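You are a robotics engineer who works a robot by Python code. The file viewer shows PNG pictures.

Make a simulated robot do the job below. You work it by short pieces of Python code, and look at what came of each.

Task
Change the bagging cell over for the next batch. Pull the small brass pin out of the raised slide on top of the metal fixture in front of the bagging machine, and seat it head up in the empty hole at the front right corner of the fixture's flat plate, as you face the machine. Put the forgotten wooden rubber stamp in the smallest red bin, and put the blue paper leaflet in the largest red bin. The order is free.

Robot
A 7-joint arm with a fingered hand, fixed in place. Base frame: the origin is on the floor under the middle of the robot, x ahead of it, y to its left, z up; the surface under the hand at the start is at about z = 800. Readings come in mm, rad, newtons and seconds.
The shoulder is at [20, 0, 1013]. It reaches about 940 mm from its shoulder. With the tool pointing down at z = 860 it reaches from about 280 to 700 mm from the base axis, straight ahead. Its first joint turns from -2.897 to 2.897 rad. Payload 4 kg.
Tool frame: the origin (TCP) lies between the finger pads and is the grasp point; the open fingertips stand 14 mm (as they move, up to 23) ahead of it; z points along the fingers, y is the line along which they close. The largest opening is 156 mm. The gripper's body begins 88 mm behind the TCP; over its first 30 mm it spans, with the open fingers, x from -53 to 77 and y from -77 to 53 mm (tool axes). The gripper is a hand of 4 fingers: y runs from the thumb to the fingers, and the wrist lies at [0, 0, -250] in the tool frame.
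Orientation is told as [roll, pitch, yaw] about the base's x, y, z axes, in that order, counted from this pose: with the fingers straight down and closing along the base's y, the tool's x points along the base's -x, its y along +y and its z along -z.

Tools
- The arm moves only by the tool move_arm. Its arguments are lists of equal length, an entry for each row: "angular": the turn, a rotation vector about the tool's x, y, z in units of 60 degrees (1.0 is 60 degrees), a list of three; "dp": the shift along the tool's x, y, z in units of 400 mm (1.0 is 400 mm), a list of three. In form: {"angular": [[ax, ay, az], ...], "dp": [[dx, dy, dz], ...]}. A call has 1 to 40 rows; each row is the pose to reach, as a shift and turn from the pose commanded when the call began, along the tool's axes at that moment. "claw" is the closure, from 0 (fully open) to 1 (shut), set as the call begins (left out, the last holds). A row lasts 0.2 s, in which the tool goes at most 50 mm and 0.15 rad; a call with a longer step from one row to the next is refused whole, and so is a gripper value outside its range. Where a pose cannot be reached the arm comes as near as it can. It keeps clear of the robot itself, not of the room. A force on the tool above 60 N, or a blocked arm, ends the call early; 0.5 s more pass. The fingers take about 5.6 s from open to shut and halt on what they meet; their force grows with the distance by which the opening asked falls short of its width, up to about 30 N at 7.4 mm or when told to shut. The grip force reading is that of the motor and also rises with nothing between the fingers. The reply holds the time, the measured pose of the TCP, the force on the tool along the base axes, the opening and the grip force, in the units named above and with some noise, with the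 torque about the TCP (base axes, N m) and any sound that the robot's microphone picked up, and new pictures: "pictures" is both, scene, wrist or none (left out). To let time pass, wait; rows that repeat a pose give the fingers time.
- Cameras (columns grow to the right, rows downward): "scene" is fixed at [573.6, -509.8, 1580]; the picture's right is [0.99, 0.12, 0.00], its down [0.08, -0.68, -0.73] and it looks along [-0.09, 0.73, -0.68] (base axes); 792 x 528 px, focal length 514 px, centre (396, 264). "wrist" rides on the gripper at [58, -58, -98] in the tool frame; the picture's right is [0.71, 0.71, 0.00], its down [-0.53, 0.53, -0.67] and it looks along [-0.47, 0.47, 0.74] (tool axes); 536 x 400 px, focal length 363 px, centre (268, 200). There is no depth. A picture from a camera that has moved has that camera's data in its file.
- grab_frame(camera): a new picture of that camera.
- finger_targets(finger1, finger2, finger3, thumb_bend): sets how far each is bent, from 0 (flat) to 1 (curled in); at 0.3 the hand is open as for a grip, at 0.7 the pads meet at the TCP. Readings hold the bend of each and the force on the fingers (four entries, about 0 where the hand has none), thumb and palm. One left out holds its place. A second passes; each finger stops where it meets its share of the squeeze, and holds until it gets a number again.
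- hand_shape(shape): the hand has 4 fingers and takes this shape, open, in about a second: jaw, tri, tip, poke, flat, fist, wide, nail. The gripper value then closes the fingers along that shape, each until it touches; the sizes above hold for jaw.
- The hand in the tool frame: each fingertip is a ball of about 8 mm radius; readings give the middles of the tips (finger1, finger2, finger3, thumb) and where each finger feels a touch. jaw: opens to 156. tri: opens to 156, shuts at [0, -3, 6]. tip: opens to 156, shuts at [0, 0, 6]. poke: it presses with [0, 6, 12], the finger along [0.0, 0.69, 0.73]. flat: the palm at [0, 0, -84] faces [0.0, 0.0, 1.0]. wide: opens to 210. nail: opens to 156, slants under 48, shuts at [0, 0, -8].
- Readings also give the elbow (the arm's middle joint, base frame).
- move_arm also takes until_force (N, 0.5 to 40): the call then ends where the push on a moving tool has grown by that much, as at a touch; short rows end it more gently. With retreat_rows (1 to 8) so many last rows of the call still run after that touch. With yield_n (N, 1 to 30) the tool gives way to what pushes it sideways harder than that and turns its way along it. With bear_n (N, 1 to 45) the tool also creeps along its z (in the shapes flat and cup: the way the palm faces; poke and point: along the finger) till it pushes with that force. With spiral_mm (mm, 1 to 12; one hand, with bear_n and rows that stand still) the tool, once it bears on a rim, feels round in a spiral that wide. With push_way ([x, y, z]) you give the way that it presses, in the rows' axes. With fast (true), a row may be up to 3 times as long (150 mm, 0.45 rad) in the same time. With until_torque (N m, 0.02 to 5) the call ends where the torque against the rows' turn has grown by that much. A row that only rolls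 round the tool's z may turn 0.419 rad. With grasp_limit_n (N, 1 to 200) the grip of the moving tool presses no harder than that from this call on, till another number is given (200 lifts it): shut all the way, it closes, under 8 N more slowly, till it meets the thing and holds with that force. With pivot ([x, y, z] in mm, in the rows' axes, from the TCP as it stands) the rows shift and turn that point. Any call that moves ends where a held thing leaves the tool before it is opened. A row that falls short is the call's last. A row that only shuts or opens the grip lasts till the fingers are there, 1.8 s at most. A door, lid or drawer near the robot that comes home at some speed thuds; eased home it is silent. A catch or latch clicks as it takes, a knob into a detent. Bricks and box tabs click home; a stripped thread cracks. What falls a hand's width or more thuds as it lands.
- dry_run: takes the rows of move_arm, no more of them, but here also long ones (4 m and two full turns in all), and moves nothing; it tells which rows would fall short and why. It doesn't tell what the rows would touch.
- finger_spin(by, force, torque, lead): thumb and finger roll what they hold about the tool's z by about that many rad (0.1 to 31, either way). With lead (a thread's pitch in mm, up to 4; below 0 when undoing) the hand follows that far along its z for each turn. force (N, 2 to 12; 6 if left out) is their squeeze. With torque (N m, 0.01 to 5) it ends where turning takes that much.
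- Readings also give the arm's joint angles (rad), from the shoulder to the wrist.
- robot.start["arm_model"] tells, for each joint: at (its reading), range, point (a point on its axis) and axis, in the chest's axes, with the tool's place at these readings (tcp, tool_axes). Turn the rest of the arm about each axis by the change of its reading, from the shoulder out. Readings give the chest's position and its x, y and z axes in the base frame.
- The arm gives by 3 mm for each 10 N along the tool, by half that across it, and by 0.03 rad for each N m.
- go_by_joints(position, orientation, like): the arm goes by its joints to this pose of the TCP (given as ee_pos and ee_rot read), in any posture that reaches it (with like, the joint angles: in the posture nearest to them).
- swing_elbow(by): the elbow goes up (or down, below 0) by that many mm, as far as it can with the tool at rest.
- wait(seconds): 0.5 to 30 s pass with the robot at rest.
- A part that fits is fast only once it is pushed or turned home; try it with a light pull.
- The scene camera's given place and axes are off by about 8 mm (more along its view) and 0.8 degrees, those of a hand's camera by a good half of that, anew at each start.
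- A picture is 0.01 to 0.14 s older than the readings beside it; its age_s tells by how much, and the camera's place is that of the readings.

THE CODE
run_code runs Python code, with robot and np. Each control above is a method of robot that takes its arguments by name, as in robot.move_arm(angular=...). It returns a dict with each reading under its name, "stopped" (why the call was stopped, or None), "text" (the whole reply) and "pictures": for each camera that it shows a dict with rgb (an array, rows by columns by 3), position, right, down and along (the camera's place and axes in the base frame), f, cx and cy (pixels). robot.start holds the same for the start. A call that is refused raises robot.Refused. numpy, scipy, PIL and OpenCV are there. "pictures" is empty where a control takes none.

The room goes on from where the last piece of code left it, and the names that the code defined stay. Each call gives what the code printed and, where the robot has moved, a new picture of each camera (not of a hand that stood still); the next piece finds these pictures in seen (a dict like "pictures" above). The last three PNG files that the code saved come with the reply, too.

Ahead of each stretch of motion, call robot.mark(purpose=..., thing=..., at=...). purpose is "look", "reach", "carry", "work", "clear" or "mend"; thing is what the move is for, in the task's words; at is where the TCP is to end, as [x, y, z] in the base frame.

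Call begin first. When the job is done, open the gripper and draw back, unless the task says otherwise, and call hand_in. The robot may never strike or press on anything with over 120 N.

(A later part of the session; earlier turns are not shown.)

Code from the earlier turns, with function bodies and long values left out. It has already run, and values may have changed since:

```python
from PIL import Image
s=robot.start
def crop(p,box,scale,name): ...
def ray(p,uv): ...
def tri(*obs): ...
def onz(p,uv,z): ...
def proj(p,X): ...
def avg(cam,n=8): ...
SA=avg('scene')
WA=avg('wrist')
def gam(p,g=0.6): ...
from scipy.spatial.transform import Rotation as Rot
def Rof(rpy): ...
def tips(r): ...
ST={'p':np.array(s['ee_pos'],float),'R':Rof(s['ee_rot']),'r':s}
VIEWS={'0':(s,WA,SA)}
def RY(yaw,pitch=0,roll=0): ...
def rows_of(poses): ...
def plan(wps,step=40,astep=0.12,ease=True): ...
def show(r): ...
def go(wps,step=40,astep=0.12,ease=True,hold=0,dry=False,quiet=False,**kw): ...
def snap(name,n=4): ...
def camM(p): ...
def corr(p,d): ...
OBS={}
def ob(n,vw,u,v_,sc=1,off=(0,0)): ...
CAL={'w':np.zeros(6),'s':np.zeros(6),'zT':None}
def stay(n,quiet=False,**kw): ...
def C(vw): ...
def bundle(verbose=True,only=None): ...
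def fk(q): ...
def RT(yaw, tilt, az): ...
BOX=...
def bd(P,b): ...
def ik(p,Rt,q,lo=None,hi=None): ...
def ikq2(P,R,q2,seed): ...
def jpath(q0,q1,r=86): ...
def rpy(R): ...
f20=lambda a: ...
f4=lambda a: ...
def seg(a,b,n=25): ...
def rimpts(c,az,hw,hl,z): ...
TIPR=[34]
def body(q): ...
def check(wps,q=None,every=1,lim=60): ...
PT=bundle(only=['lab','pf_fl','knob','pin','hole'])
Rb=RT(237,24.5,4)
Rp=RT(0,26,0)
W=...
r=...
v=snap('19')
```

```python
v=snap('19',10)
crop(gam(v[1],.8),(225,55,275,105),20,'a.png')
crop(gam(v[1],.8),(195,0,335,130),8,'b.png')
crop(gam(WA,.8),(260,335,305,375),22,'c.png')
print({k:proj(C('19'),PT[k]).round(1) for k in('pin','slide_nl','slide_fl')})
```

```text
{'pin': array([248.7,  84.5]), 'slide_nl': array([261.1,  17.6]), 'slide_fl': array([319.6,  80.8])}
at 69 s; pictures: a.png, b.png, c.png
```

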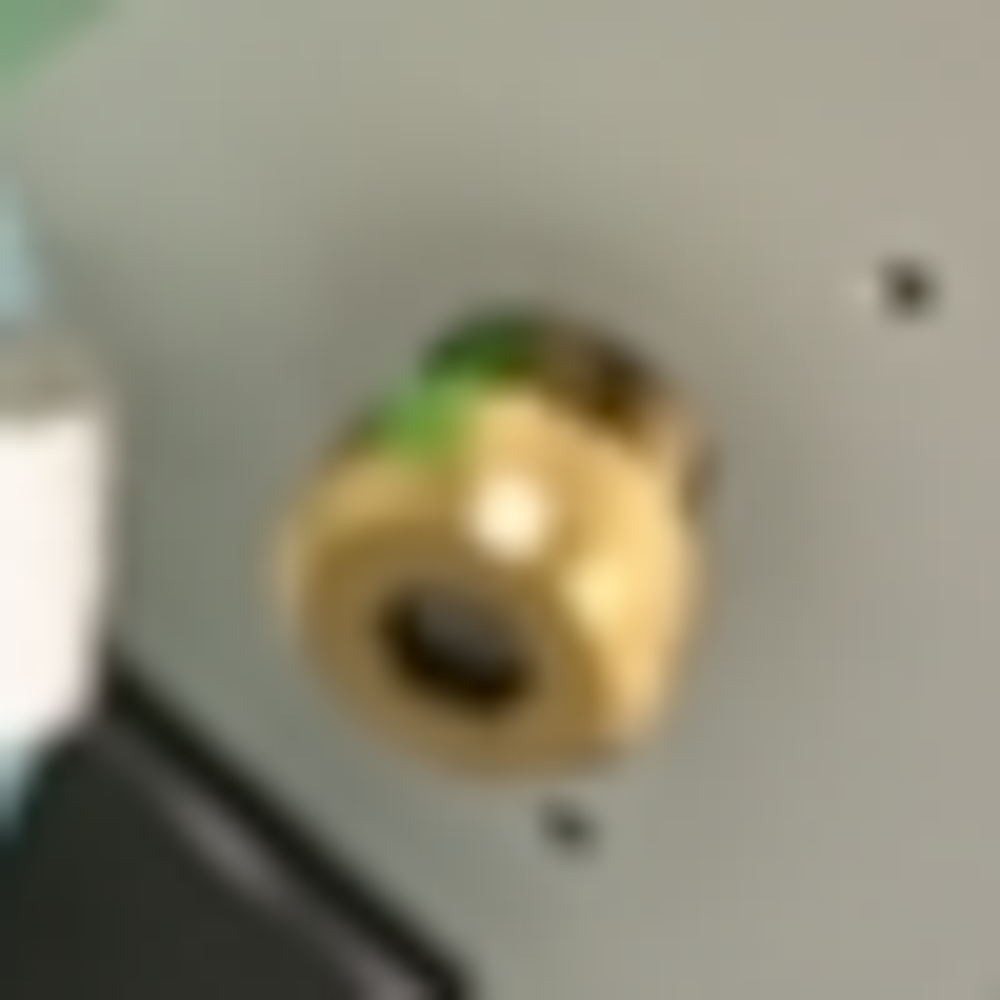

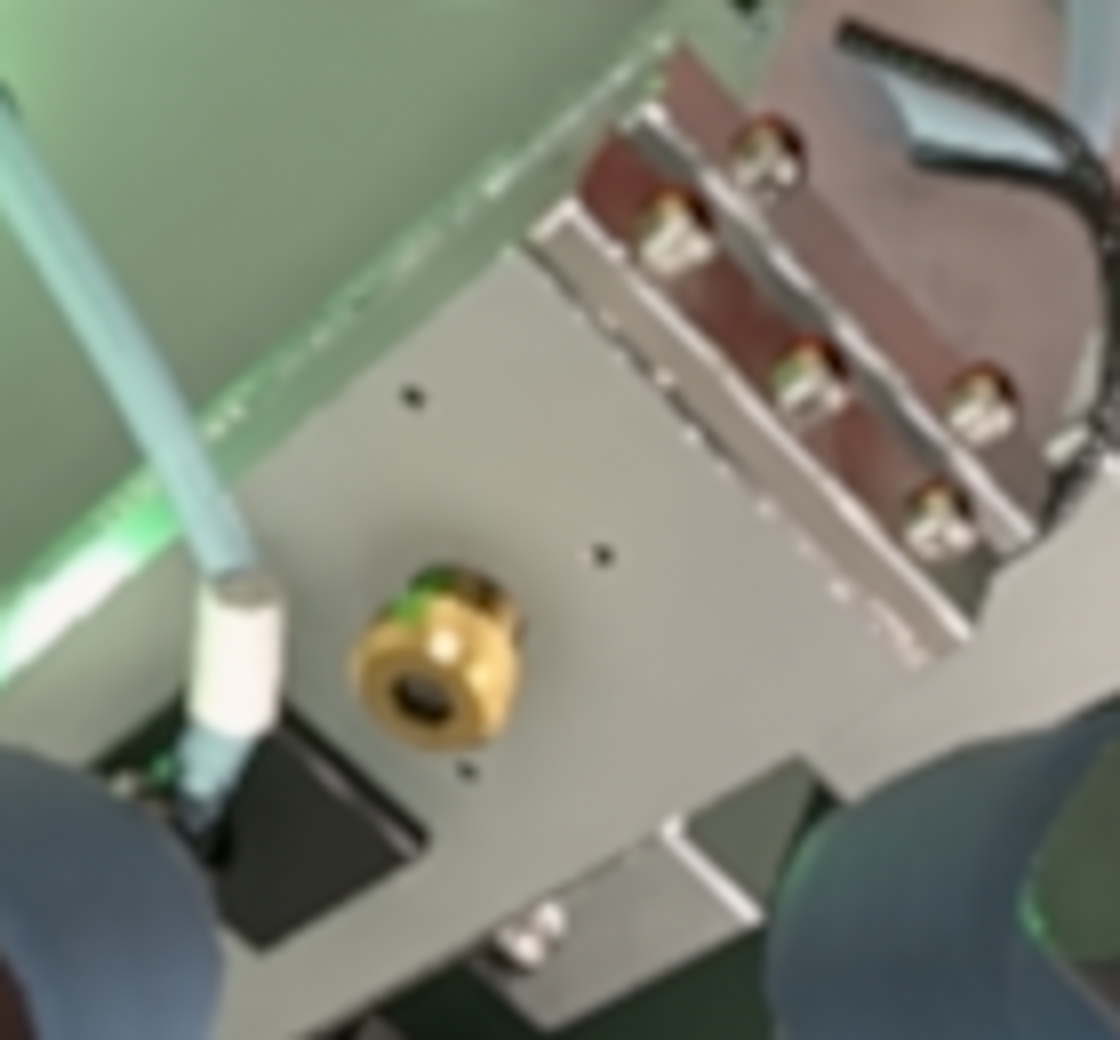

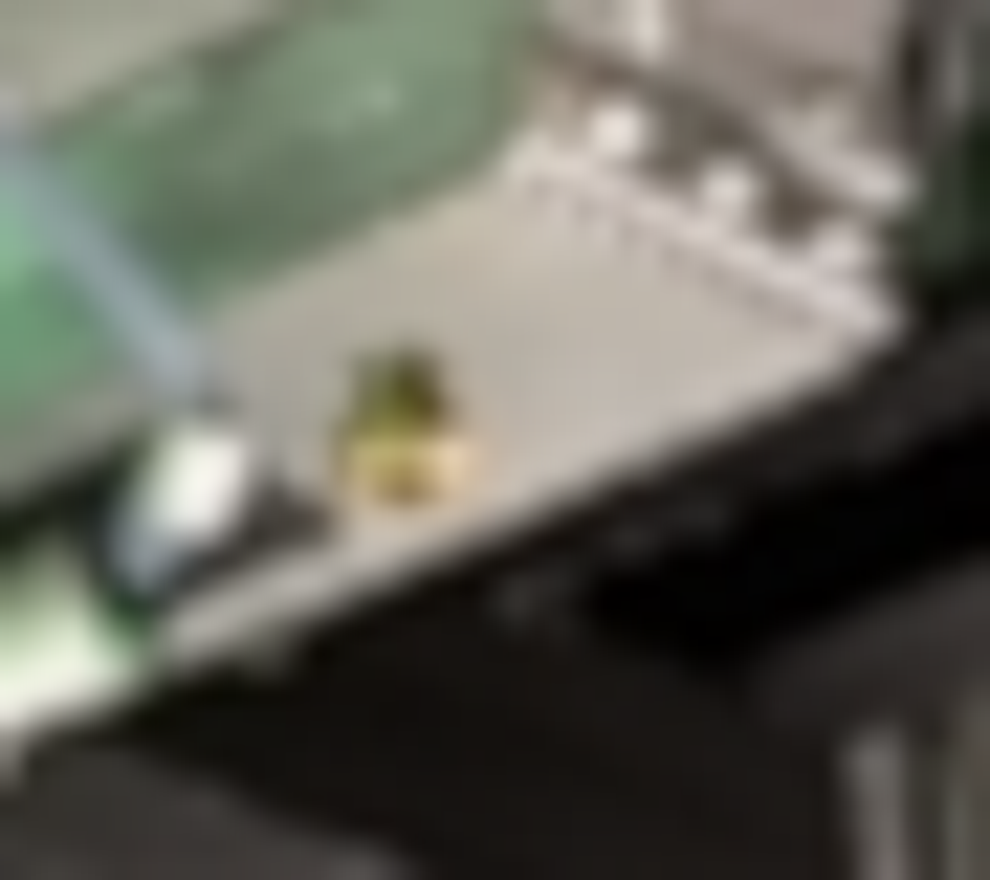

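```python
ob('pin','19',455,648,20,(225,55));ob('pin','S',519.4,232.0);ob('pin','0',406,487,22,(260,335))
ob('slide_nl','19',572,203,8,(195,0));ob('slide_fl','19',972,637,8,(195,0))
ob('slide_nl','0',535,140,22,(260,335));ob('slide_fl','0',905,318,22,(260,335))
ob('slide_nl','S',108,428,16,(495,215));ob('slide_fl','S',96,192,16,(495,215))
ob('dotA','19',603,554,8,(195,0));ob('dotA','S',265,311,16,(495,215))
ob('dotB','19',413,396,8,(195,0));ob('dotC','19',466,771,8,(195,0))
ob('fitend','19',243,588,8,(195,0));ob('fitend','S',478,374,16,(495,215));ob('fitend','0',212,405,22,(260,335))
ob('bs1','19',435,68,3);ob('bs1','S',540,476,6,(470,200));ob('bs1','0',476,510,5,(130,230))
ob('bs2','19',384,138,3);ob('bs2','S',657,485,6,(470,200));ob('bs2','0',415,541,5,(130,230))
PT=bundle(only=['pin','hole','slide_nl','slide_fl','dotA','fitend','bs1','bs2','hole2'])
zs=PT['dotA'][2]
print('pin base',onz(C('19'),np.array([568,432])/20+[225,55],zs),'block',[onz(C('19'),np.array(a)/8+[195,0],zs) for a in[(430,835),(290,700)]])
print('head dia',21/363.1*(PT['pin']-C('19')['position'])@C('19')['along'])
for h in(5,10): print(h,(proj(C('19'),PT['pin']-[0,0,h])-[225,55])*20)
import cv2
def overlay(vw,pts,box,sc,name,g=.7):
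    im=Image.fromarray(gam(VIEWS[vw][1],g).astype(np.uint8)).crop(box);im=np.array(im.resize((im.width*sc,im.height*sc),Image.BICUBIC))
    for P,col in pts:
        for u in P: cv2.circle(im,tuple(np.round((u-np.array(box[:2]))*sc).astype(int).tolist()),1,col,-1)
    Image.fromarray(im).save(name)
def ballsil(cam,c,rad):
    d=c-cam['position'];D=np.linalg.norm(d);d/=D;a=np.cross(d,[0.3,0.2,1]);a/=np.linalg.norm(a);b=np.cross(d,a)
    return [proj(cam,c+rad*(a*np.cos(t)+b*np.sin(t))) for t in np.linspace(0,6.28,70)]
for vw,nm in(('12','a.png'),('19','b.png')):
    rr=VIEWS[vw][0];cam=corr(VIEWS[vw][1],CAL['w'])
    overlay(vw,[(ballsil(cam,t,8),(255,255,0)) for t in tips(rr)],(160,70,360,260),5,nm)
```

```text
w [ 3.86  2.73 -5.17  0.05  0.32 -0.05] s [ 7.250e+00  3.890e+00 -1.321e+01  1.200e-01  1.000e-02  3.100e-01] zT 800.2 cost 18.9
hole [688.8   4.7 943.9] {'S': [-0.0, 0.1], '0': [0.0, 0.0]}
pin [ 716.8  201.8 1010.6] {'S': [0.1, -0.2], '0': [0.1, -0.1], '19': [-0.0, -0.0]}
hole2 [ 801.2  199.  1001.3] {'S': [-0.0, -0.1], '0': [-0.0, -0.1]}
slide_nl [687.2 185.3 999.5] {'S': [0.3, -0.3], '0': [0.2, -0.1], '19': [-0.0, -0.1]}
slide_fl [ 686.4  224.1 1000.8] {'S': [-0.1, 0.1], '0': [-0.6, 0.3], '19': [0.2, -0.0]}
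dotA [ 704.2  204.4 1000.9] {'19': [-0.0, 0.1], 'S': [-0.1, 0.2]}
fitend [ 725.7  189.4 1005.9] {'19': [0.0, 0.1], 'S': [-0.2, 0.3], '0': [-0.0, 0.1]}
bs1 [789.8 140.7 960.9] {'19': [-0.0, 0.0], 'S': [-0.1, -0.1], '0': [-0.1, -0.1]}
bs2 [823.  140.5 960.9] {'19': [-0.0, -0.0], 'S': [0.1, 0.0], '0': [0.2, 0.0]}
{'S0': [1.5, -0.2], 'S1': [0.1, 0.0], 'S2': [1.0, 0.8], 'S3': [-0.4, 0.4], 'S4': [1.8, -0.2], 'S5': [-0.9, -0.7], 'S6': [-0.9, 0.3]}
{'0': [-0.2, -0.01, 0.07, 0.03, -0.03, -0.03], '1': [0.59, -0.05, -0.17, -0.0, 0.11, -0.02], '10': [-0.21, -0.36, -0.02, 0.03, -0.02, -0.0], '13': [0.04, -0.09, -0.02, 0.01, 0.0, 0.0], '19': [0.11, 0.04, -0.06, -0.0, 0.01, 0.0], '2': [-0.23, 0.38, -0.06, -0.05, -0.03, 0.02], '7': [0.06, 0.05, 0.09, -0.0, 0.01, 0.01], '8': [-0.28, -0.2, 0.01, 0.04, -0.06, -0.02], '9': [0.27, 0.32, 0.03, -0.04, 0.04, 0.04]}
pin base [ 717.1  202.2 1000.9] block [array([ 737.4,  215.3, 1000.9]), array([ 736.5,  199.8, 1000.9])]
head dia 11.917595129072168
5 [511.97182398 527.52796796]
10 [568.50126288 410.35338155]
at 69 s; pictures: a.png, b.png
```

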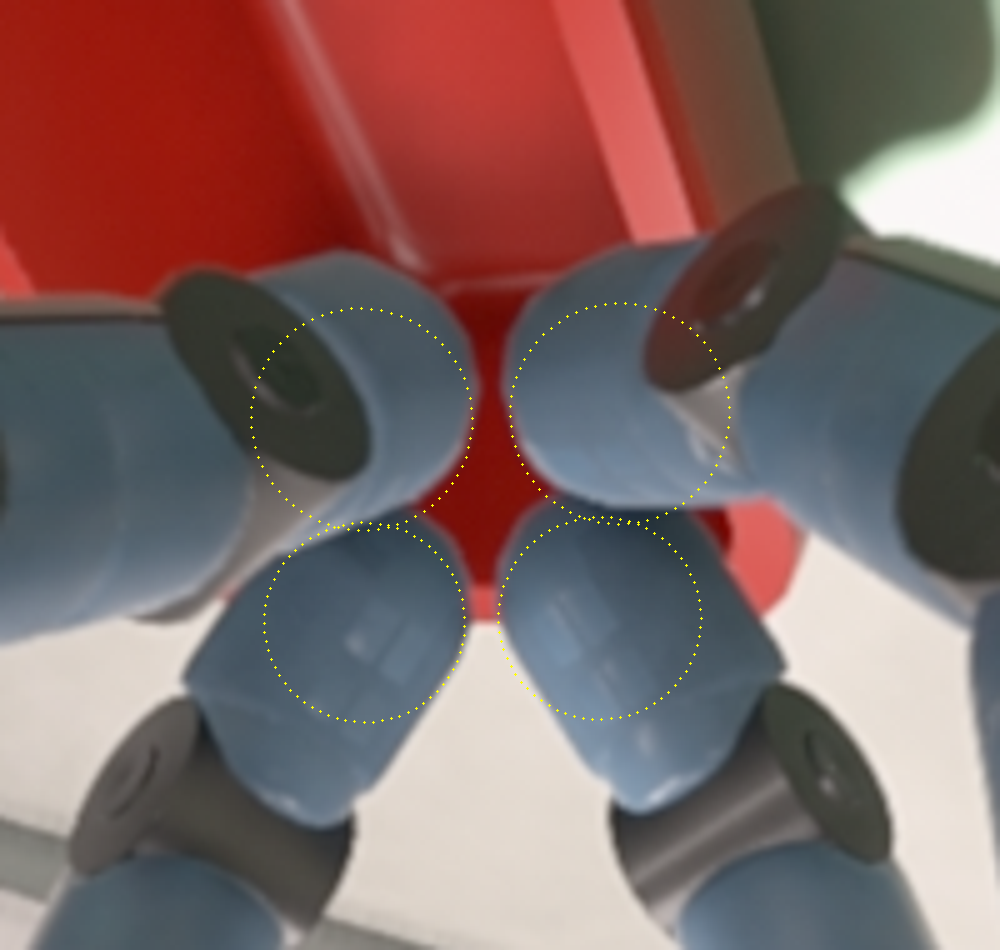

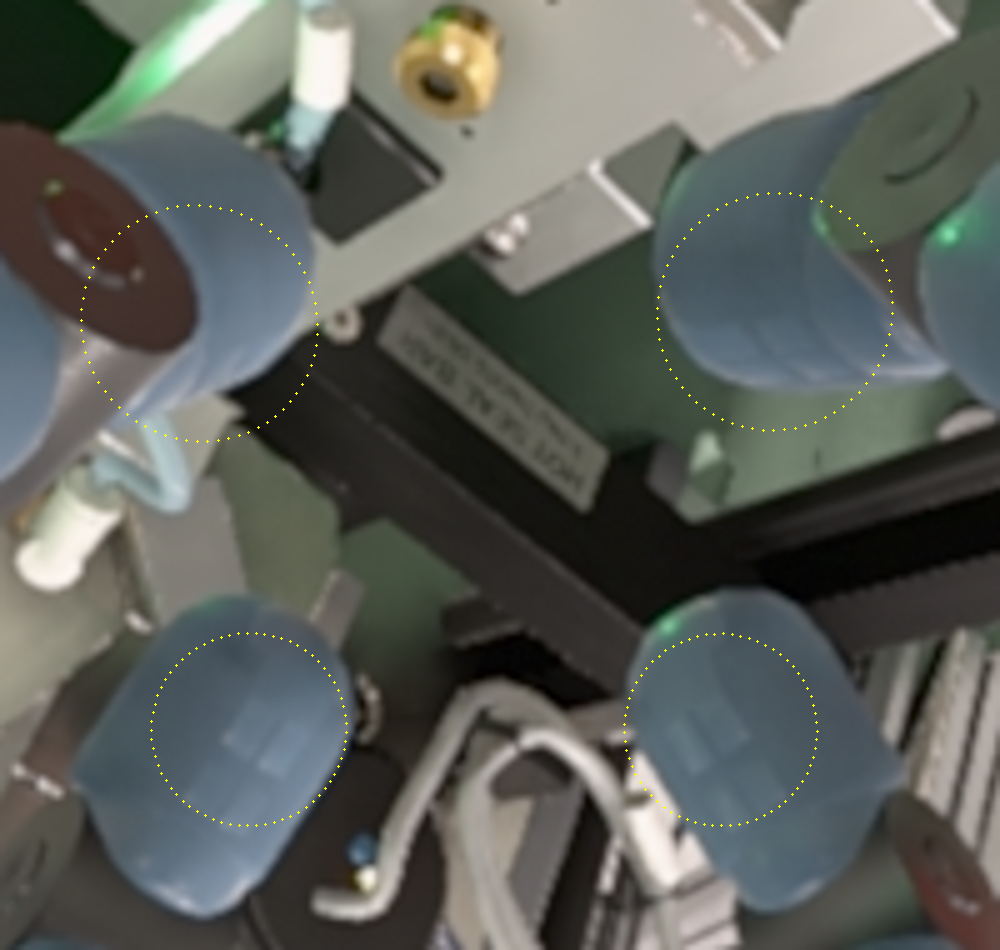

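```python
Rst=Rof(s['ee_rot'])
a_=np.array([-0.4717,0.4717,0.745]);a_/=np.linalg.norm(a_);r_=np.array([1,1,0])/2**.5
CT0=dict(position=np.array([57.7,-57.7,-98.]),right=r_,down=np.cross(a_,r_),along=a_,f=363.1,cx=268,cy=200)
for vw in('0','2','3','6','11','15','18'):
    rr,W_,_=VIEWS[vw];R=Rof(rr['ee_rot']);print(vw,(R.T@(W_['position']-rr['ee_pos'])).round(1),(R.T@W_['along']).round(4))
def toolpose(vw):
    W_=VIEWS[vw][1];R=camM(W_)@camM(CT0).T;return W_['position']-R@CT0['position'],R
print(toolpose('19')[0],rpy(toolpose('19')[1]))
CT=corr(CT0,CAL['w'])
for vw,nm in(('18','a.png'),('2','b.png')):
    overlay(vw,[(ballsil(CT,np.array(t),8),(255,255,0)) for t in VIEWS[vw][0]['fingertips']],(130,50,380,280),4,nm)
p19,R19=toolpose('19');S19=VIEWS['19'][2]
VIEWS['tmp']=(None,S19,None)
overlay('tmp',[(ballsil(C('S'),p19+R19@np.array(t),8),(255,255,0)) for t in VIEWS['19'][0]['fingertips']],(450,155,540,225),12,'c.png');del VIEWS['tmp']
```

```text
0 [ 57.5 -57.9 -97.9] [-0.472   0.4714  0.745 ]
2 [ 58.  -58.7 -96.6] [-0.4726  0.4747  0.7424]
3 [ 58.6 -58.9 -99.7] [-0.4727  0.4741  0.7428]
6 [ 57.7 -60.7 -96.4] [-0.4726  0.474   0.743 ]
11 [ 57.4 -57.6 -97.8] [-0.4732  0.4735  0.7429]
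15 [ 57.2 -59.1 -98.3] [-0.4735  0.4748  0.7419]
18 [ 58.9 -57.9 -99.3] [-0.4754  0.4697  0.7439]
[ 667.9059084   201.28922426 1089.69797975] [ 0.0034392  -0.45385846  0.00055451]
at 69 s; pictures: a.png, b.png, c.png
```

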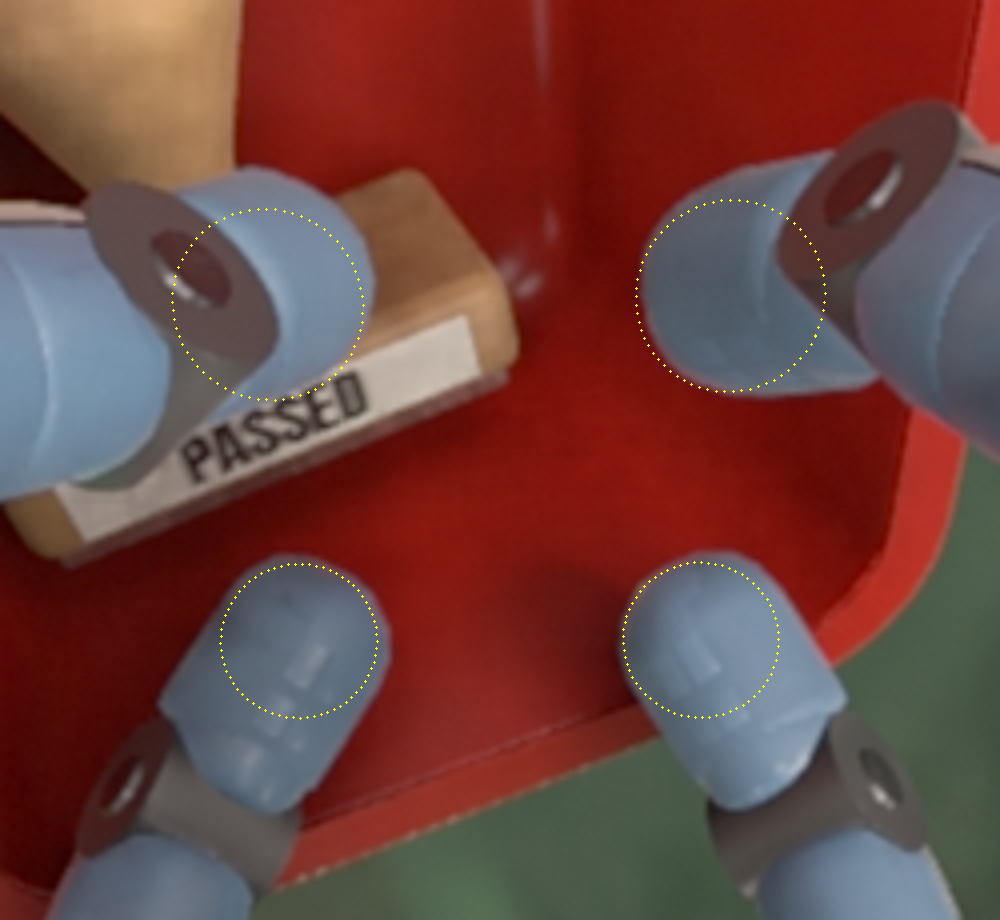

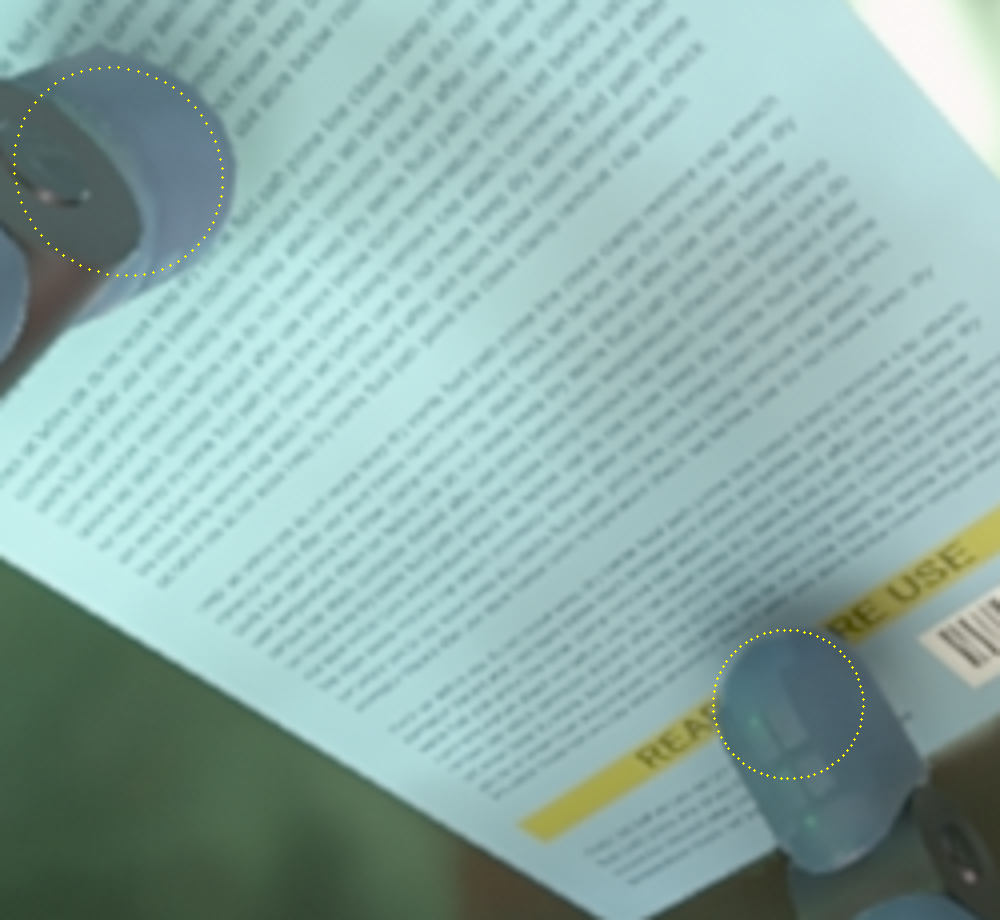

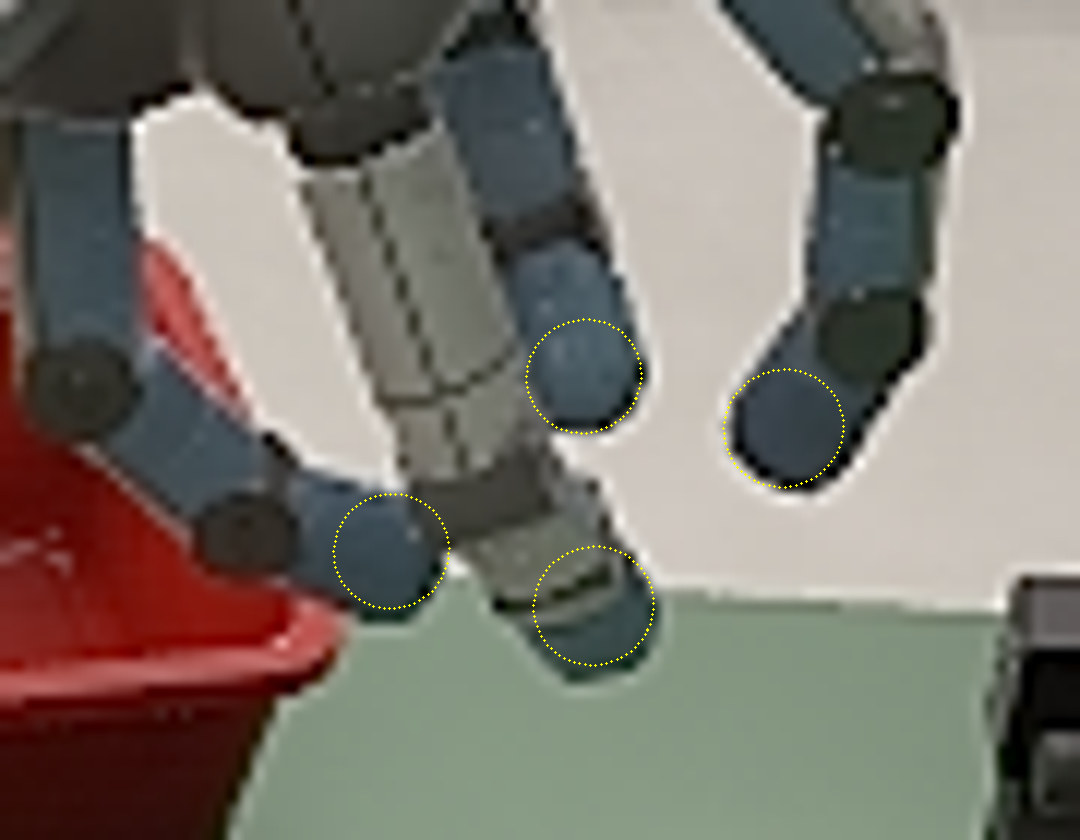

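```python
g=robot.grab_frame(camera='wrist');print(g.keys(),g['text']);print({a:b for a,b in g['pictures']['wrist'].items() if a!='rgb'})
for vw in VIEWS:
    rr=VIEWS[vw][0];p,R=toolpose(vw);print(vw,rr['ee_pos'],(p-rr['ee_pos']).round(1),np.degrees(Rot.from_matrix(R@Rof(rr['ee_rot']).T).as_rotvec()).round(2),(fk(rr['joint angles'])[0]-rr['ee_pos']).round(1))
```

```text
dict_keys(['stopped', 'text', 'taken', 'pictures']) taken
{'position': array([ 573.2,  143.2, 1152.3]), 'right': array([-0.6369,  0.7067, -0.3078]), 'down': array([0.1799, 0.5246, 0.8321]), 'along': array([ 0.7496,  0.4747, -0.4613]), 'f': 363.1, 'cx': 268.0, 'cy': 200.0, 'age_s': 0.035}
0 [365.8, -183.7, 1186.8] [ 0.2 -0.2 -0.1] [-0.02 -0.02 -0.01] [ 0.4  0.6 -0.1]
1 [573.0, -157.1, 898.6] [ 0.8 -0.1  0.1] [ 0.16  0.05 -0.04] [ 0.7  1.1 -0.4]
2 [583.8, -150.7, 816.3] [ 0.  -0.6 -1. ] [ 0.24 -0.    0.02] [ 0.3  1.1 -1.6]
3 [584.7, -150.8, 815.6] [-0.4 -1.1  1.9] [ 0.17 -0.08  0.09] [-0.2  0.3  0.8]
4 [583.2, -139.3, 959.4] [ 1.4 -2.6  0.4] [0.03 0.07 0.02] [ 0.9 -1.  -0.3]
5 [583.8, 114.2, 916.2] [ 1.5 -1.6  0. ] [ 0.11 -0.05  0.07] [ 0.2 -0.7 -0.8]
6 [582.1, 114.4, 845.7] [ 2.8 -0.  -1.4] [0.19 0.04 0.19] [ 0.9 -1.8 -0.7]
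7 [480.7, 150.0, 997.5] [ 0.3 -1.7  1.1] [ 0.05 -0.   -0.14] [-0.7  0.6  0.4]
8 [440.1, 144.5, 1005.8] [-1.2 -0.8 -0.5] [-0.01  0.02  0.1 ] [-0.4  0.4 -0.9]
9 [400.2, 189.3, 970.7] [ 0.7 -0.2 -1.3] [-0.07  0.04  0.07] [-0.   0.6 -1.4]
10 [426.5, 223.9, 860.7] [0.1 0.6 0.2] [ 0.09 -0.07  0.02] [0.3 1.2 0. ]
11 [426.3, 223.8, 860.6] [0.1 0.6 0.1] [0.18 0.04 0.04] [-0.   1.3 -0.6]
12 [508.4, 477.3, 961.9] [ 0.4 -2.3  0.1] [0.05 0.01 0.12] [ 0.5 -0.8  0.3]
13 [487.9, 383.6, 870.7] [ 0.1  1.  -0.3] [ 0.1  -0.04  0.08] [ 0.1 -0.  -0.8]
14 [497.9, 379.0, 825.0] [-0.4  1.3  0.4] [-0.12  0.27  0.05] [-0.9  1.1  0.2]
15 [497.9, 379.0, 824.8] [-0.4  1.3  0.5] [-0.09  0.26  0.06] [-0.8  0.6 -0.1]
16 [474.4, 379.3, 875.1] [1.8 0.9 0.3] [-0.14  0.09 -0.03] [ 0.9 -0.9 -0.4]
17 [596.4, 478.5, 898.2] [0.2 1.3 0.2] [-0.15  0.13 -0.06] [ 0.3  0.8 -1.4]
18 [598.3, 480.8, 873.8] [-0.5  0.8  1.3] [-0.01  0.1  -0.25] [ 0.3 -0.   0.7]
19 [668.3, 203.7, 1091.4] [-0.4 -2.4 -1.7] [ 0.07 -0.05 -0.1 ] [ 0.1 -1.1 -1.2]
at 69 s; pictures: none, as the robot has not moved
```

```python
def cam_from(p,R):
    q=dict(CT0);q['position']=np.array(p)+R@CT0['position']
    for k in('right','down','along'): q[k]=R@CT0[k]
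    return corr(q,CAL['w'])
def cam_ee(vw): rr=VIEWS[vw][0];return cam_from(rr['ee_pos'],Rof(rr['ee_rot']))
def track(a,b,uv,guess,h=12,s_=14):
    A=cv2.resize(gam(VIEWS[a][1]).astype(np.float32),None,fx=4,fy=4,interpolation=cv2.INTER_CUBIC);B=cv2.resize(gam(VIEWS[b][1]).astype(np.float32),None,fx=4,fy=4,interpolation=cv2.INTER_CUBIC)
    u,v_=[int(x*4) for x in uv];gu,gv=[int(x*4) for x in guess];H=h*4;S=s_*4
    T=A[v_-H:v_+H,u-H:u+H];x0=max(0,gu-H-S);y0=max(0,gv-H-S)
    m=cv2.matchTemplate(B[y0:gv+H+S,x0:gu+H+S],T,cv2.TM_CCOEFF_NORMED);_,mx,_,l=cv2.minMaxLoc(m)
    return np.array([x0+l[0]+H,y0+l[1]+H])/4,round(mx,2)
for a,b,uv,z in[('2','3',(252,342),803),('2','3',(203,360),800),('17','18',(465,111),803),('17','18',(502,87),805),('17','18',(235,310),802),('13','14',(338,173),805),('9','10',(250,266),802)]:
    g1=proj(corr(VIEWS[b][1],CAL['w']),onz(corr(VIEWS[a][1],CAL['w']),uv,z));g2=proj(cam_ee(b),onz(cam_ee(a),uv,z))
    print(a,b,'seen',track(a,b,uv,g1,h=9),'cam',g1.round(1),'ee',g2.round(1))
```

```text
2 3 seen (array([252.75, 341.  ]), 1.0) cam [253.3 339.5] ee [253.6 343.3]
2 3 seen (array([204. , 358.5]), 0.98) cam [204.6 357.7] ee [204.5 361.3]
17 18 seen (array([483.75, 126.  ]), 0.89) cam [484.  125.5] ee [483.9 127.4]
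17 18 seen (array([522.25, 101.75]), 0.96) cam [522.9 100.5] ee [522.9 102.4]
17 18 seen (array([241.75, 330.75]), 0.99) cam [242.6 330.4] ee [241.4 331.7]
13 14 seen (array([373.75, 221.75]), 0.64) cam [359.9 236. ] ee [359.9 238.1]
9 10 seen (array([230.5 , 325.25]), 0.97) cam [230.  325.6] ee [229.4 327.4]
at 69 s; pictures: none, as the robot has not moved
```

```python
print('hose',[onz(C('19'),np.array(a)/3,z) for a,z in[((655,185),1005),((630,140),1002)]])
Rp=RT(-28,32,-28);PIN=PT['pin'].copy()
Gp=np.array([PIN[0],PIN[1],zs+8.5])-Rp[:,2]*6;print(Gp,Rp[:,1])
TIPR[0]=19
W=[((698,207,1062),RT(-22,31,-22)),(Gp+[0,0,20],Rp)]
q=check(W+[(Gp,Rp)],lim=80);go(W+[(Gp,Rp),(Gp+[0,0,45],Rp)],dry=True)
robot.mark(purpose='reach',thing='small brass pin',at=Gp.round().tolist())
r=robot.hand_shape(shape='tip');ST['r']=r
r=go(W,step=8,astep=0.06,claw=0.86)
v=snap('20',6);crop(gam(v[1],.8),(0,0,536,400),3,'a.png');crop(gam(v[2]),(420,110,620,300),6,'b.png')
```

```text
hose [array([ 723.4,  182.1, 1005. ]), array([ 722.2,  173.9, 1002. ])]
[ 713.98044135  203.33219215 1014.50506769] [4.69471563e-01 8.82947593e-01 1.92971757e-17]
[ 669.  206. 1090.] [ 0.11  0.79  1.07  0.93  2.16 -1.37  2.29] 0.001 {'slide': (68, 'fing')}
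[ 672.  206. 1087.] [ 0.08  0.79  1.04  0.91  2.13 -1.38  2.37] 0.0 {'slide': (64, 'fing')}
[ 681.  207. 1080.] [ 0.02  0.81  0.99  0.87  2.09 -1.39  2.48] 0.0 {'slide': (54, 'fing')}
[ 692.  207. 1069.] [-0.05  0.86  0.93  0.81  2.04 -1.41  2.58] 0.0 {'slide': (40, 'fing')}
[ 708.  205. 1050.] [-0.13  0.93  0.87  0.7   1.99 -1.44  2.66] 0.0 {'slide': (21, 'fing'), 'mach': (78, 'fing')}
[ 714.  203. 1027.] [-0.14  0.96  0.85  0.7   1.97 -1.42  2.72] 0.0 {'post': (66, 'fore'), 'slide': (-2, 'fing'), 'mach': (73, 'fing')}
[ 714.  203. 1015.] [-0.12  0.96  0.84  0.74  1.97 -1.4   2.75] 0.0 {'post': (60, 'fore'), 'slide': (-11, 'fing'), 'mach': (73, 'fing')}
8 every row is in reach
fingertips at the last pose, as now bent (base frame): [[696.0, 212.0, 1040.0], [731.0, 226.0, 1055.0], [738.0, 190.0, 1070.0], [704.0, 176.0, 1055.0]]
t: 73.2
ee_pos: [714.2, 204.1, 1034.7]
ee_rot: [0.001, -0.557, -0.484]
wrist_force: [-0.5, 0.4, -0.1]
moment: [0.0, 0.01, -0.04]
grip_width: 22.4
gripper_force: 0.1
shape: tip
bend: [0.06, 0.66, 0.07, 0.64]
finger forces: [0.1, 0.0, 0.0, 0.0, 0.1, 0.0]
fingertips: [[114.7, 0.3, -10.7], [0.1, 16.9, 5.3], [-113.1, -0.3, -10.5], [0.2, -18.5, 6.4]]
joint angles: [-0.152, 0.965, 0.846, 0.668, 1.972, -1.436, 2.698]
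elbow: [294.2, 67.2, 1176.9]
joints allow a turn about the tool's z of: [0.349, -5.585]
chest position: [-0.0, -0.0, 1012.8]
chest axes: [[1.0, 0.0, 0.0], [0.0, 1.0, 0.0], [0.0, 0.0, 1.0]]
at 73 s; pictures: scene, wrist, a.png, b.png
```

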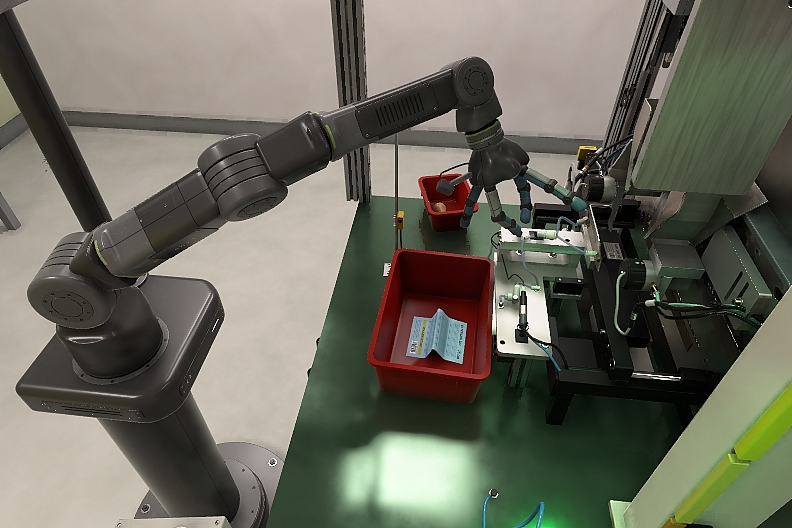

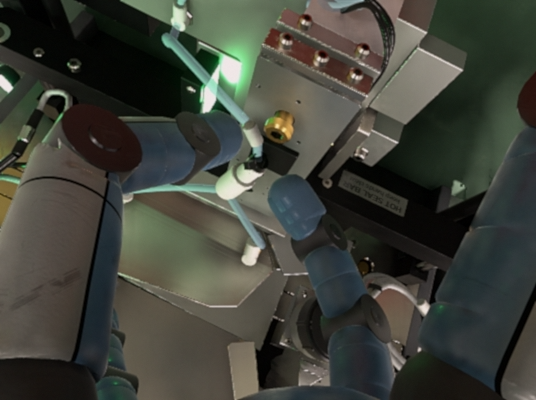

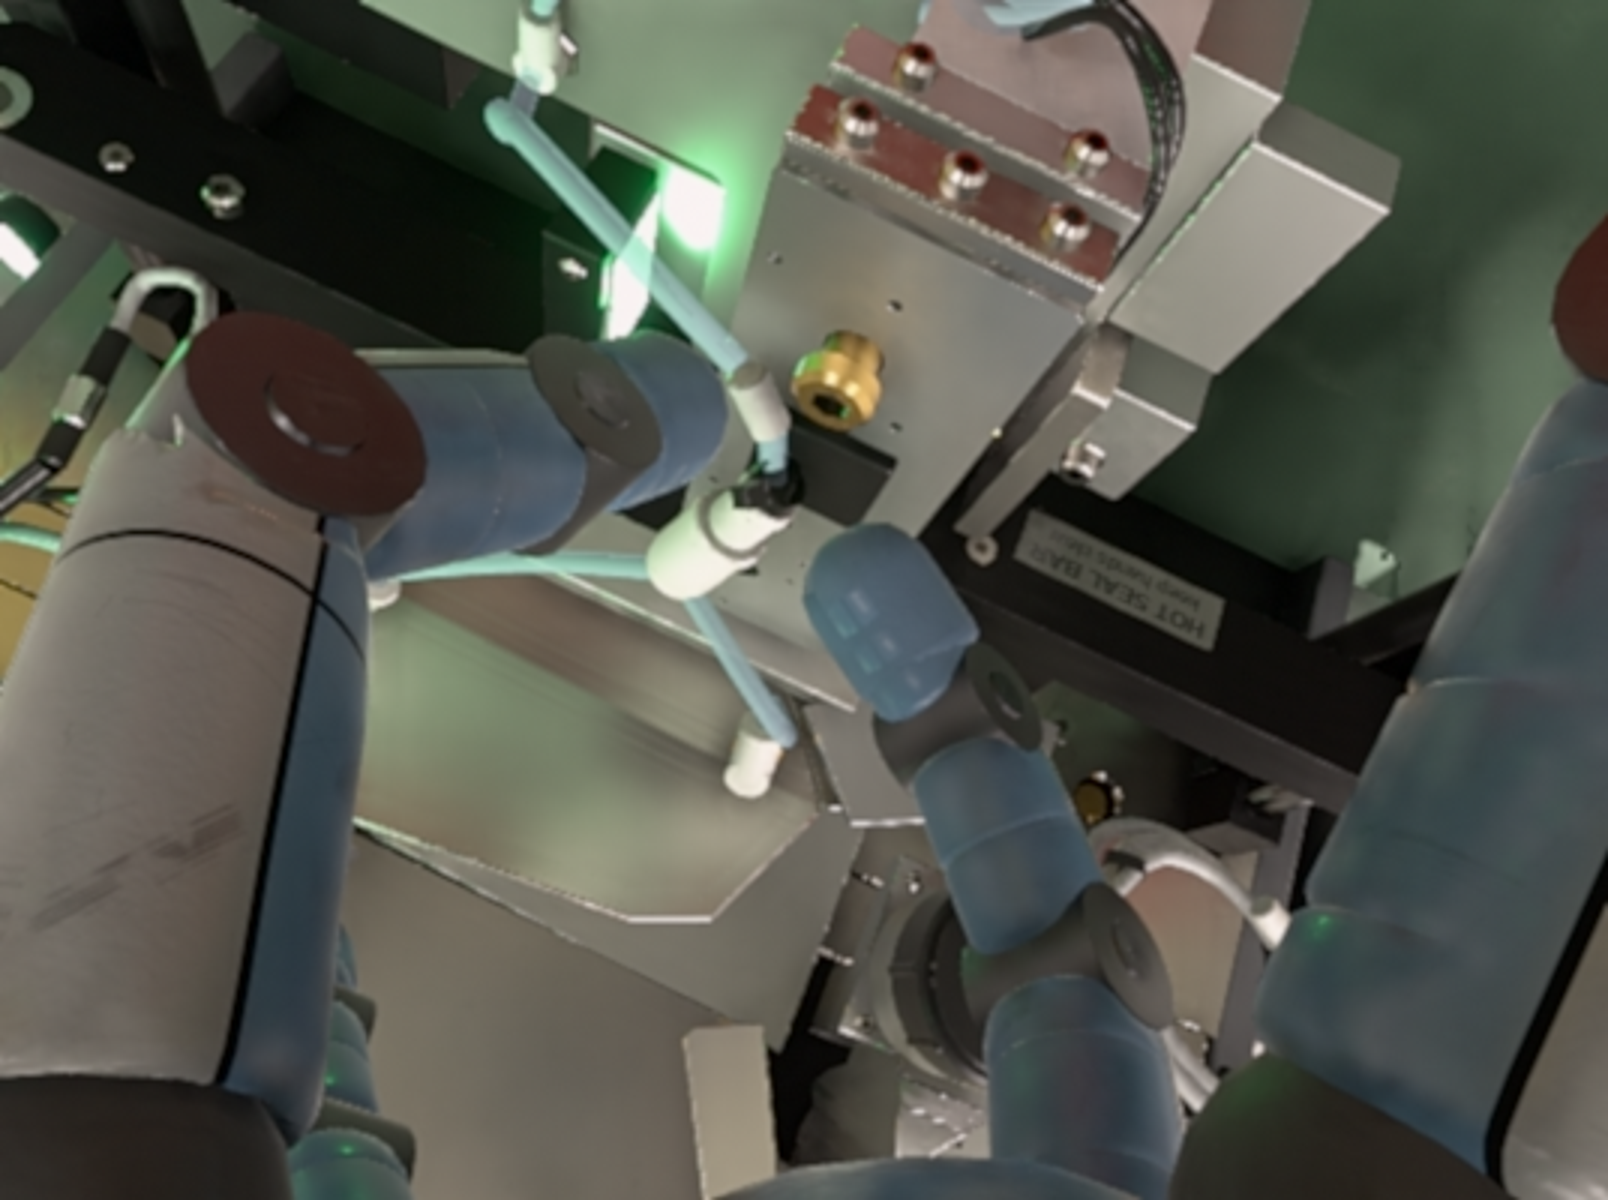

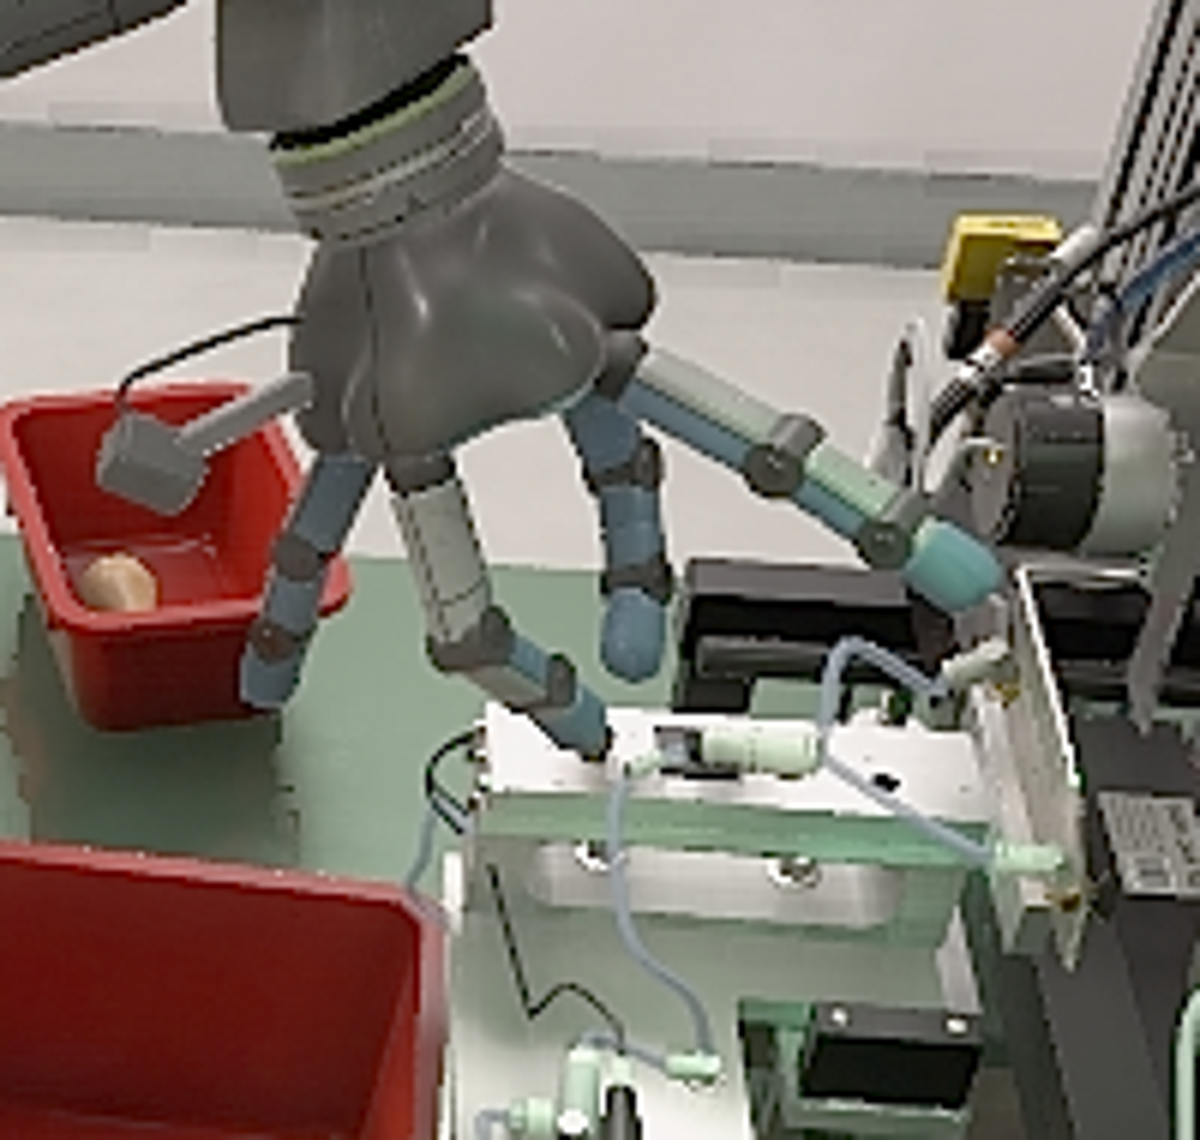

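```python
def blob(vw,uv,rad=4,dark=True):
    g=(SA if vw=='S' else VIEWS[vw][1])['rgb'].mean(2);uv=np.array(uv,float)
    Y,X=np.mgrid[:g.shape[0],:g.shape[1]]+0.5
    for i in range(4):
        D=np.hypot(X-uv[0],Y-uv[1]);m=D<rad;bg=np.median(g[(D>=rad)&(D<rad+1.5)])
        w=np.clip((bg-g) if dark else (g-bg),0,None)*m;w=np.clip(w-0.25*w.max(),0,None)
        uv=np.array([(w*X).sum(),(w*Y).sum()])/w.sum()
    return uv
for n,a in[('dotA',(896,305)),('dotB',(775,258)),('dotC',(896,426))]:
    ob(n,'20',*blob('20',np.array(a)/3,3.5));ob(n,'19',*blob('19',OBS[n]['19'],2.5));print(n,OBS[n])
ob('pin','20',828,404,3);ob('bs1','20',572,268,3);ob('slide_nl','20',787,132,3);ob('slide_fl','20',1104,288,3);ob('fitend','20',749,376,3)
ob('blk','20',1389,209,3);ob('blk','19',1052,228,3);ob('blk2','20',1195,428,3);ob('blk2','19',869,343,3)
ob('ring','20',982,550,3);ob('ring','19',685,404,3)
PT=bundle(only=['pin','hole','slide_nl','slide_fl','dotA','dotB','dotC','fitend','bs1','blk','blk2','ring'])
CT=corr(CT0,CAL['w'])
def truepose(vw):
    c=C(vw);R=camM(c)@camM(CT).T;return c['position']-R@CT['position'],R
p,R=truepose('20');print('true',p,rpy(R),'camdata',toolpose('20')[0],'cmd',ST['p'])
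mid=p+R@[0,0,6];print('tip mid',mid,'pin',PT['pin'],'delta',PT['pin']-mid)
def circ(cam,c,rad,n=60): return [proj(cam,np.array(c)+rad*np.array([np.cos(t),np.sin(t),0])) for t in np.linspace(0,6.28,n)]
c=C('20');P=PT['pin']
overlay('20',[(circ(c,P-[0,0,.6],6),(255,0,0)),(circ(c,P-[0,0,5],6),(255,0,0)),(circ(c,P-[0,0,10],4.2),(0,0,255))],(255,100,305,150),20,'a.png')
```

```text
dotA {'19': array([270.40863711,  69.45461327]), 'S': array([511.5625, 234.4375]), '20': array([298.88856843, 101.84006293])}
dotB {'19': array([246.60106912,  49.66973347]), '20': array([259.58538386,  86.91478018])}
dotC {'19': array([253.32905534,  96.35478895]), '20': array([298.81562428, 142.18498813])}
w [ 3.74  2.57 -5.22  0.03  0.32 -0.06] s [  7.21   3.66 -13.62   0.11   0.02   0.3 ] zT 800.1 cost 21.5
hole [689.    4.7 943.9] {'S': [-0.0, 0.1], '0': [0.0, 0.1]}
pin [ 717.   202.  1010.6] {'S': [0.1, -0.2], '0': [0.1, -0.2], '19': [-0.0, -0.2], '20': [0.0, 0.2]}
slide_nl [ 687.   185.2 1000. ] {'S': [0.1, -0.4], '0': [0.3, 0.0], '19': [-0.2, -0.3], '20': [0.1, 0.1]}
slide_fl [ 686.9  224.7 1000.1] {'S': [0.0, 0.3], '0': [-0.6, 0.0], '19': [0.5, -0.1], '20': [-0.1, 0.2]}
dotA [ 704.4  204.6 1001.1] {'19': [-0.0, -0.1], 'S': [-0.2, 0.1], '20': [0.0, 0.1]}
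dotB [ 707.2  188.4 1000.4] {'19': [-0.1, 0.4], '20': [-0.0, -0.3]}
dotC [ 729.1  212.4 1001.2] {'19': [0.0, -0.1], '20': [0.0, 0.1]}
fitend [ 726.3  189.9 1005.9] {'19': [0.1, 0.6], 'S': [0.0, 0.3], '0': [-0.1, 0.3], '20': [-0.1, -0.4]}
bs1 [790.  140.8 961.2] {'19': [-0.1, -0.0], 'S': [-0.1, -0.1], '0': [-0.1, -0.1], '20': [0.1, 0.0]}
blk [714.8 270.9 932.4] {'20': [-0.0, -0.2], '19': [-0.1, 0.2]}
blk2 [797.8 282.6 921.2] {'20': [-0.0, -0.1], '19': [0.0, 0.1]}
ring [849.9 255.8 946.8] {'20': [0.0, 0.1], '19': [-0.0, -0.1]}
{'S0': [1.6, -0.2], 'S1': [0.1, 0.1], 'S2': [1.0, 0.7], 'S3': [-0.6, 0.3], 'S4': [1.8, -0.1], 'S5': [-0.9, -0.6], 'S6': [-1.0, 0.4]}
{'0': [-0.19, -0.02, 0.05, 0.03, -0.03, -0.03], '1': [0.56, -0.02, -0.18, -0.01, 0.11, -0.02], '10': [-0.19, -0.32, -0.02, 0.03, -0.02, -0.0], '13': [0.06, -0.12, -0.03, 0.01, 0.01, 0.0], '19': [0.19, 0.23, -0.11, -0.04, 0.02, 0.0], '2': [-0.27, 0.43, -0.04, -0.06, -0.04, 0.02], '20': [-0.07, -0.3, 0.07, 0.05, 0.0, 0.0], '7': [0.06, 0.06, 0.08, -0.01, 0.01, 0.01], '8': [-0.28, -0.19, 0.01, 0.04, -0.06, -0.02], '9': [0.28, 0.33, 0.03, -0.05, 0.04, 0.04]}
true [ 712.79080837  202.39401401 1034.57269855] [ 3.49061366e-05 -5.58064194e-01 -4.85450503e-01] camdata [ 712.85388968  202.6299179  1034.91558636] cmd [ 713.98044135  203.33219215 1034.50506769]
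tip mid [ 715.6010901   200.91166304 1029.48300777] pin [ 716.96320566  201.95504934 1010.58585918] delta [  1.36211556   1.0433863  -18.89714859]
at 73 s; pictures: a.png
```

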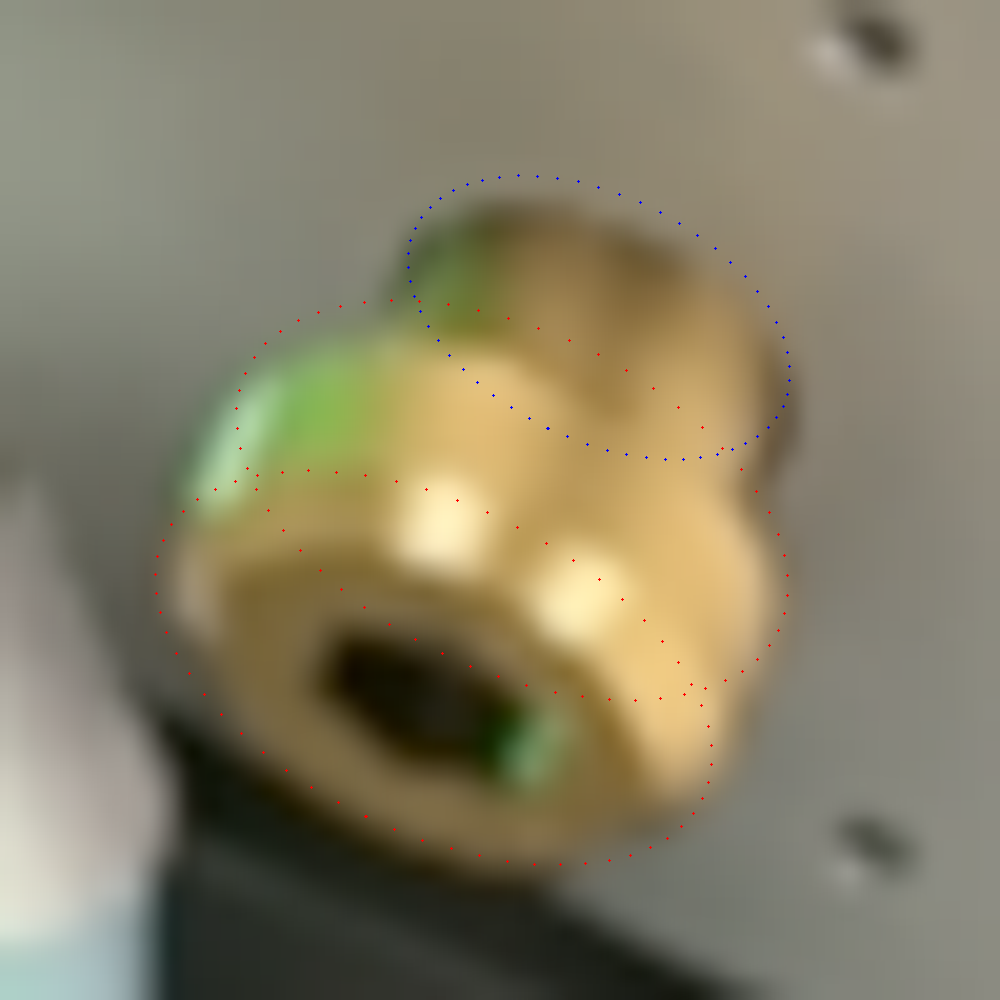

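```python
G2=Gp+[1.3,1.0,0]
r=go([(G2+[0,0,9],Rp),(G2+[0,0,-3],Rp)],step=2,ease=False,until_force=2)
v=snap('21',6);crop(gam(v[1],.8),(160,80,360,260),6,'a.png')
print(toolpose('21')[0],{n:proj(C('21'),PT[n]).round(1) for n in('pin','dotA','dotB','slide_nl','slide_fl','blk','blk2','ring')})
```

```text
[resync] stopped in row 12: the force on the tool changed by as much as was asked; the commanded pose now lies on the row's line, as far along as the tool got
t: 76.0
ee_pos: [715.9, 203.6, 1017.8]
ee_rot: [0.001, -0.557, -0.484]
wrist_force: [0.2, -1.1, 1.8]
moment: [0.0, -0.04, 0.03]
grip_width: 21.5
gripper_force: 0.2
shape: tip
bend: [0.05, 0.65, 0.04, 0.65]
finger forces: [0.0, 2.0, 0.0, 0.0, 0.2, 0.1]
fingertips: [[114.7, 0.3, -10.7], [-1.6, 18.0, 6.2], [-114.1, -0.1, -11.0], [0.5, -18.7, 6.7]]
touch: [-, [4.3, 17.2, 15.4], -, -]
joint angles: [-0.136, 0.97, 0.843, 0.716, 1.969, -1.403, 2.731]
elbow: [294.2, 65.6, 1176.2]
joints allow a turn about the tool's z of: [0.175, -5.76]
chest position: [-0.0, -0.0, 1012.8]
chest axes: [[1.0, 0.0, 0.0], [0.0, 1.0, 0.0], [0.0, 0.0, 1.0]]
stopped in row 12: the force on the tool changed by as much as was asked; the commanded pose now lies on the row's line, as far along as the tool got
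[ 713.77671015  205.05139581 1017.37559795] {'pin': array([253.8, 165.6]), 'dotA': array([276.8, 132.7]), 'dotB': array([235.5, 115.9]), 'slide_nl': array([234.7,  75.4]), 'slide_fl': array([347.5, 130.6]), 'blk': array([453.4,  91.7]), 'blk2': array([389.7, 159.6]), 'ring': array([317.9, 199.2])}
at 76 s; pictures: scene, wrist, a.png
```

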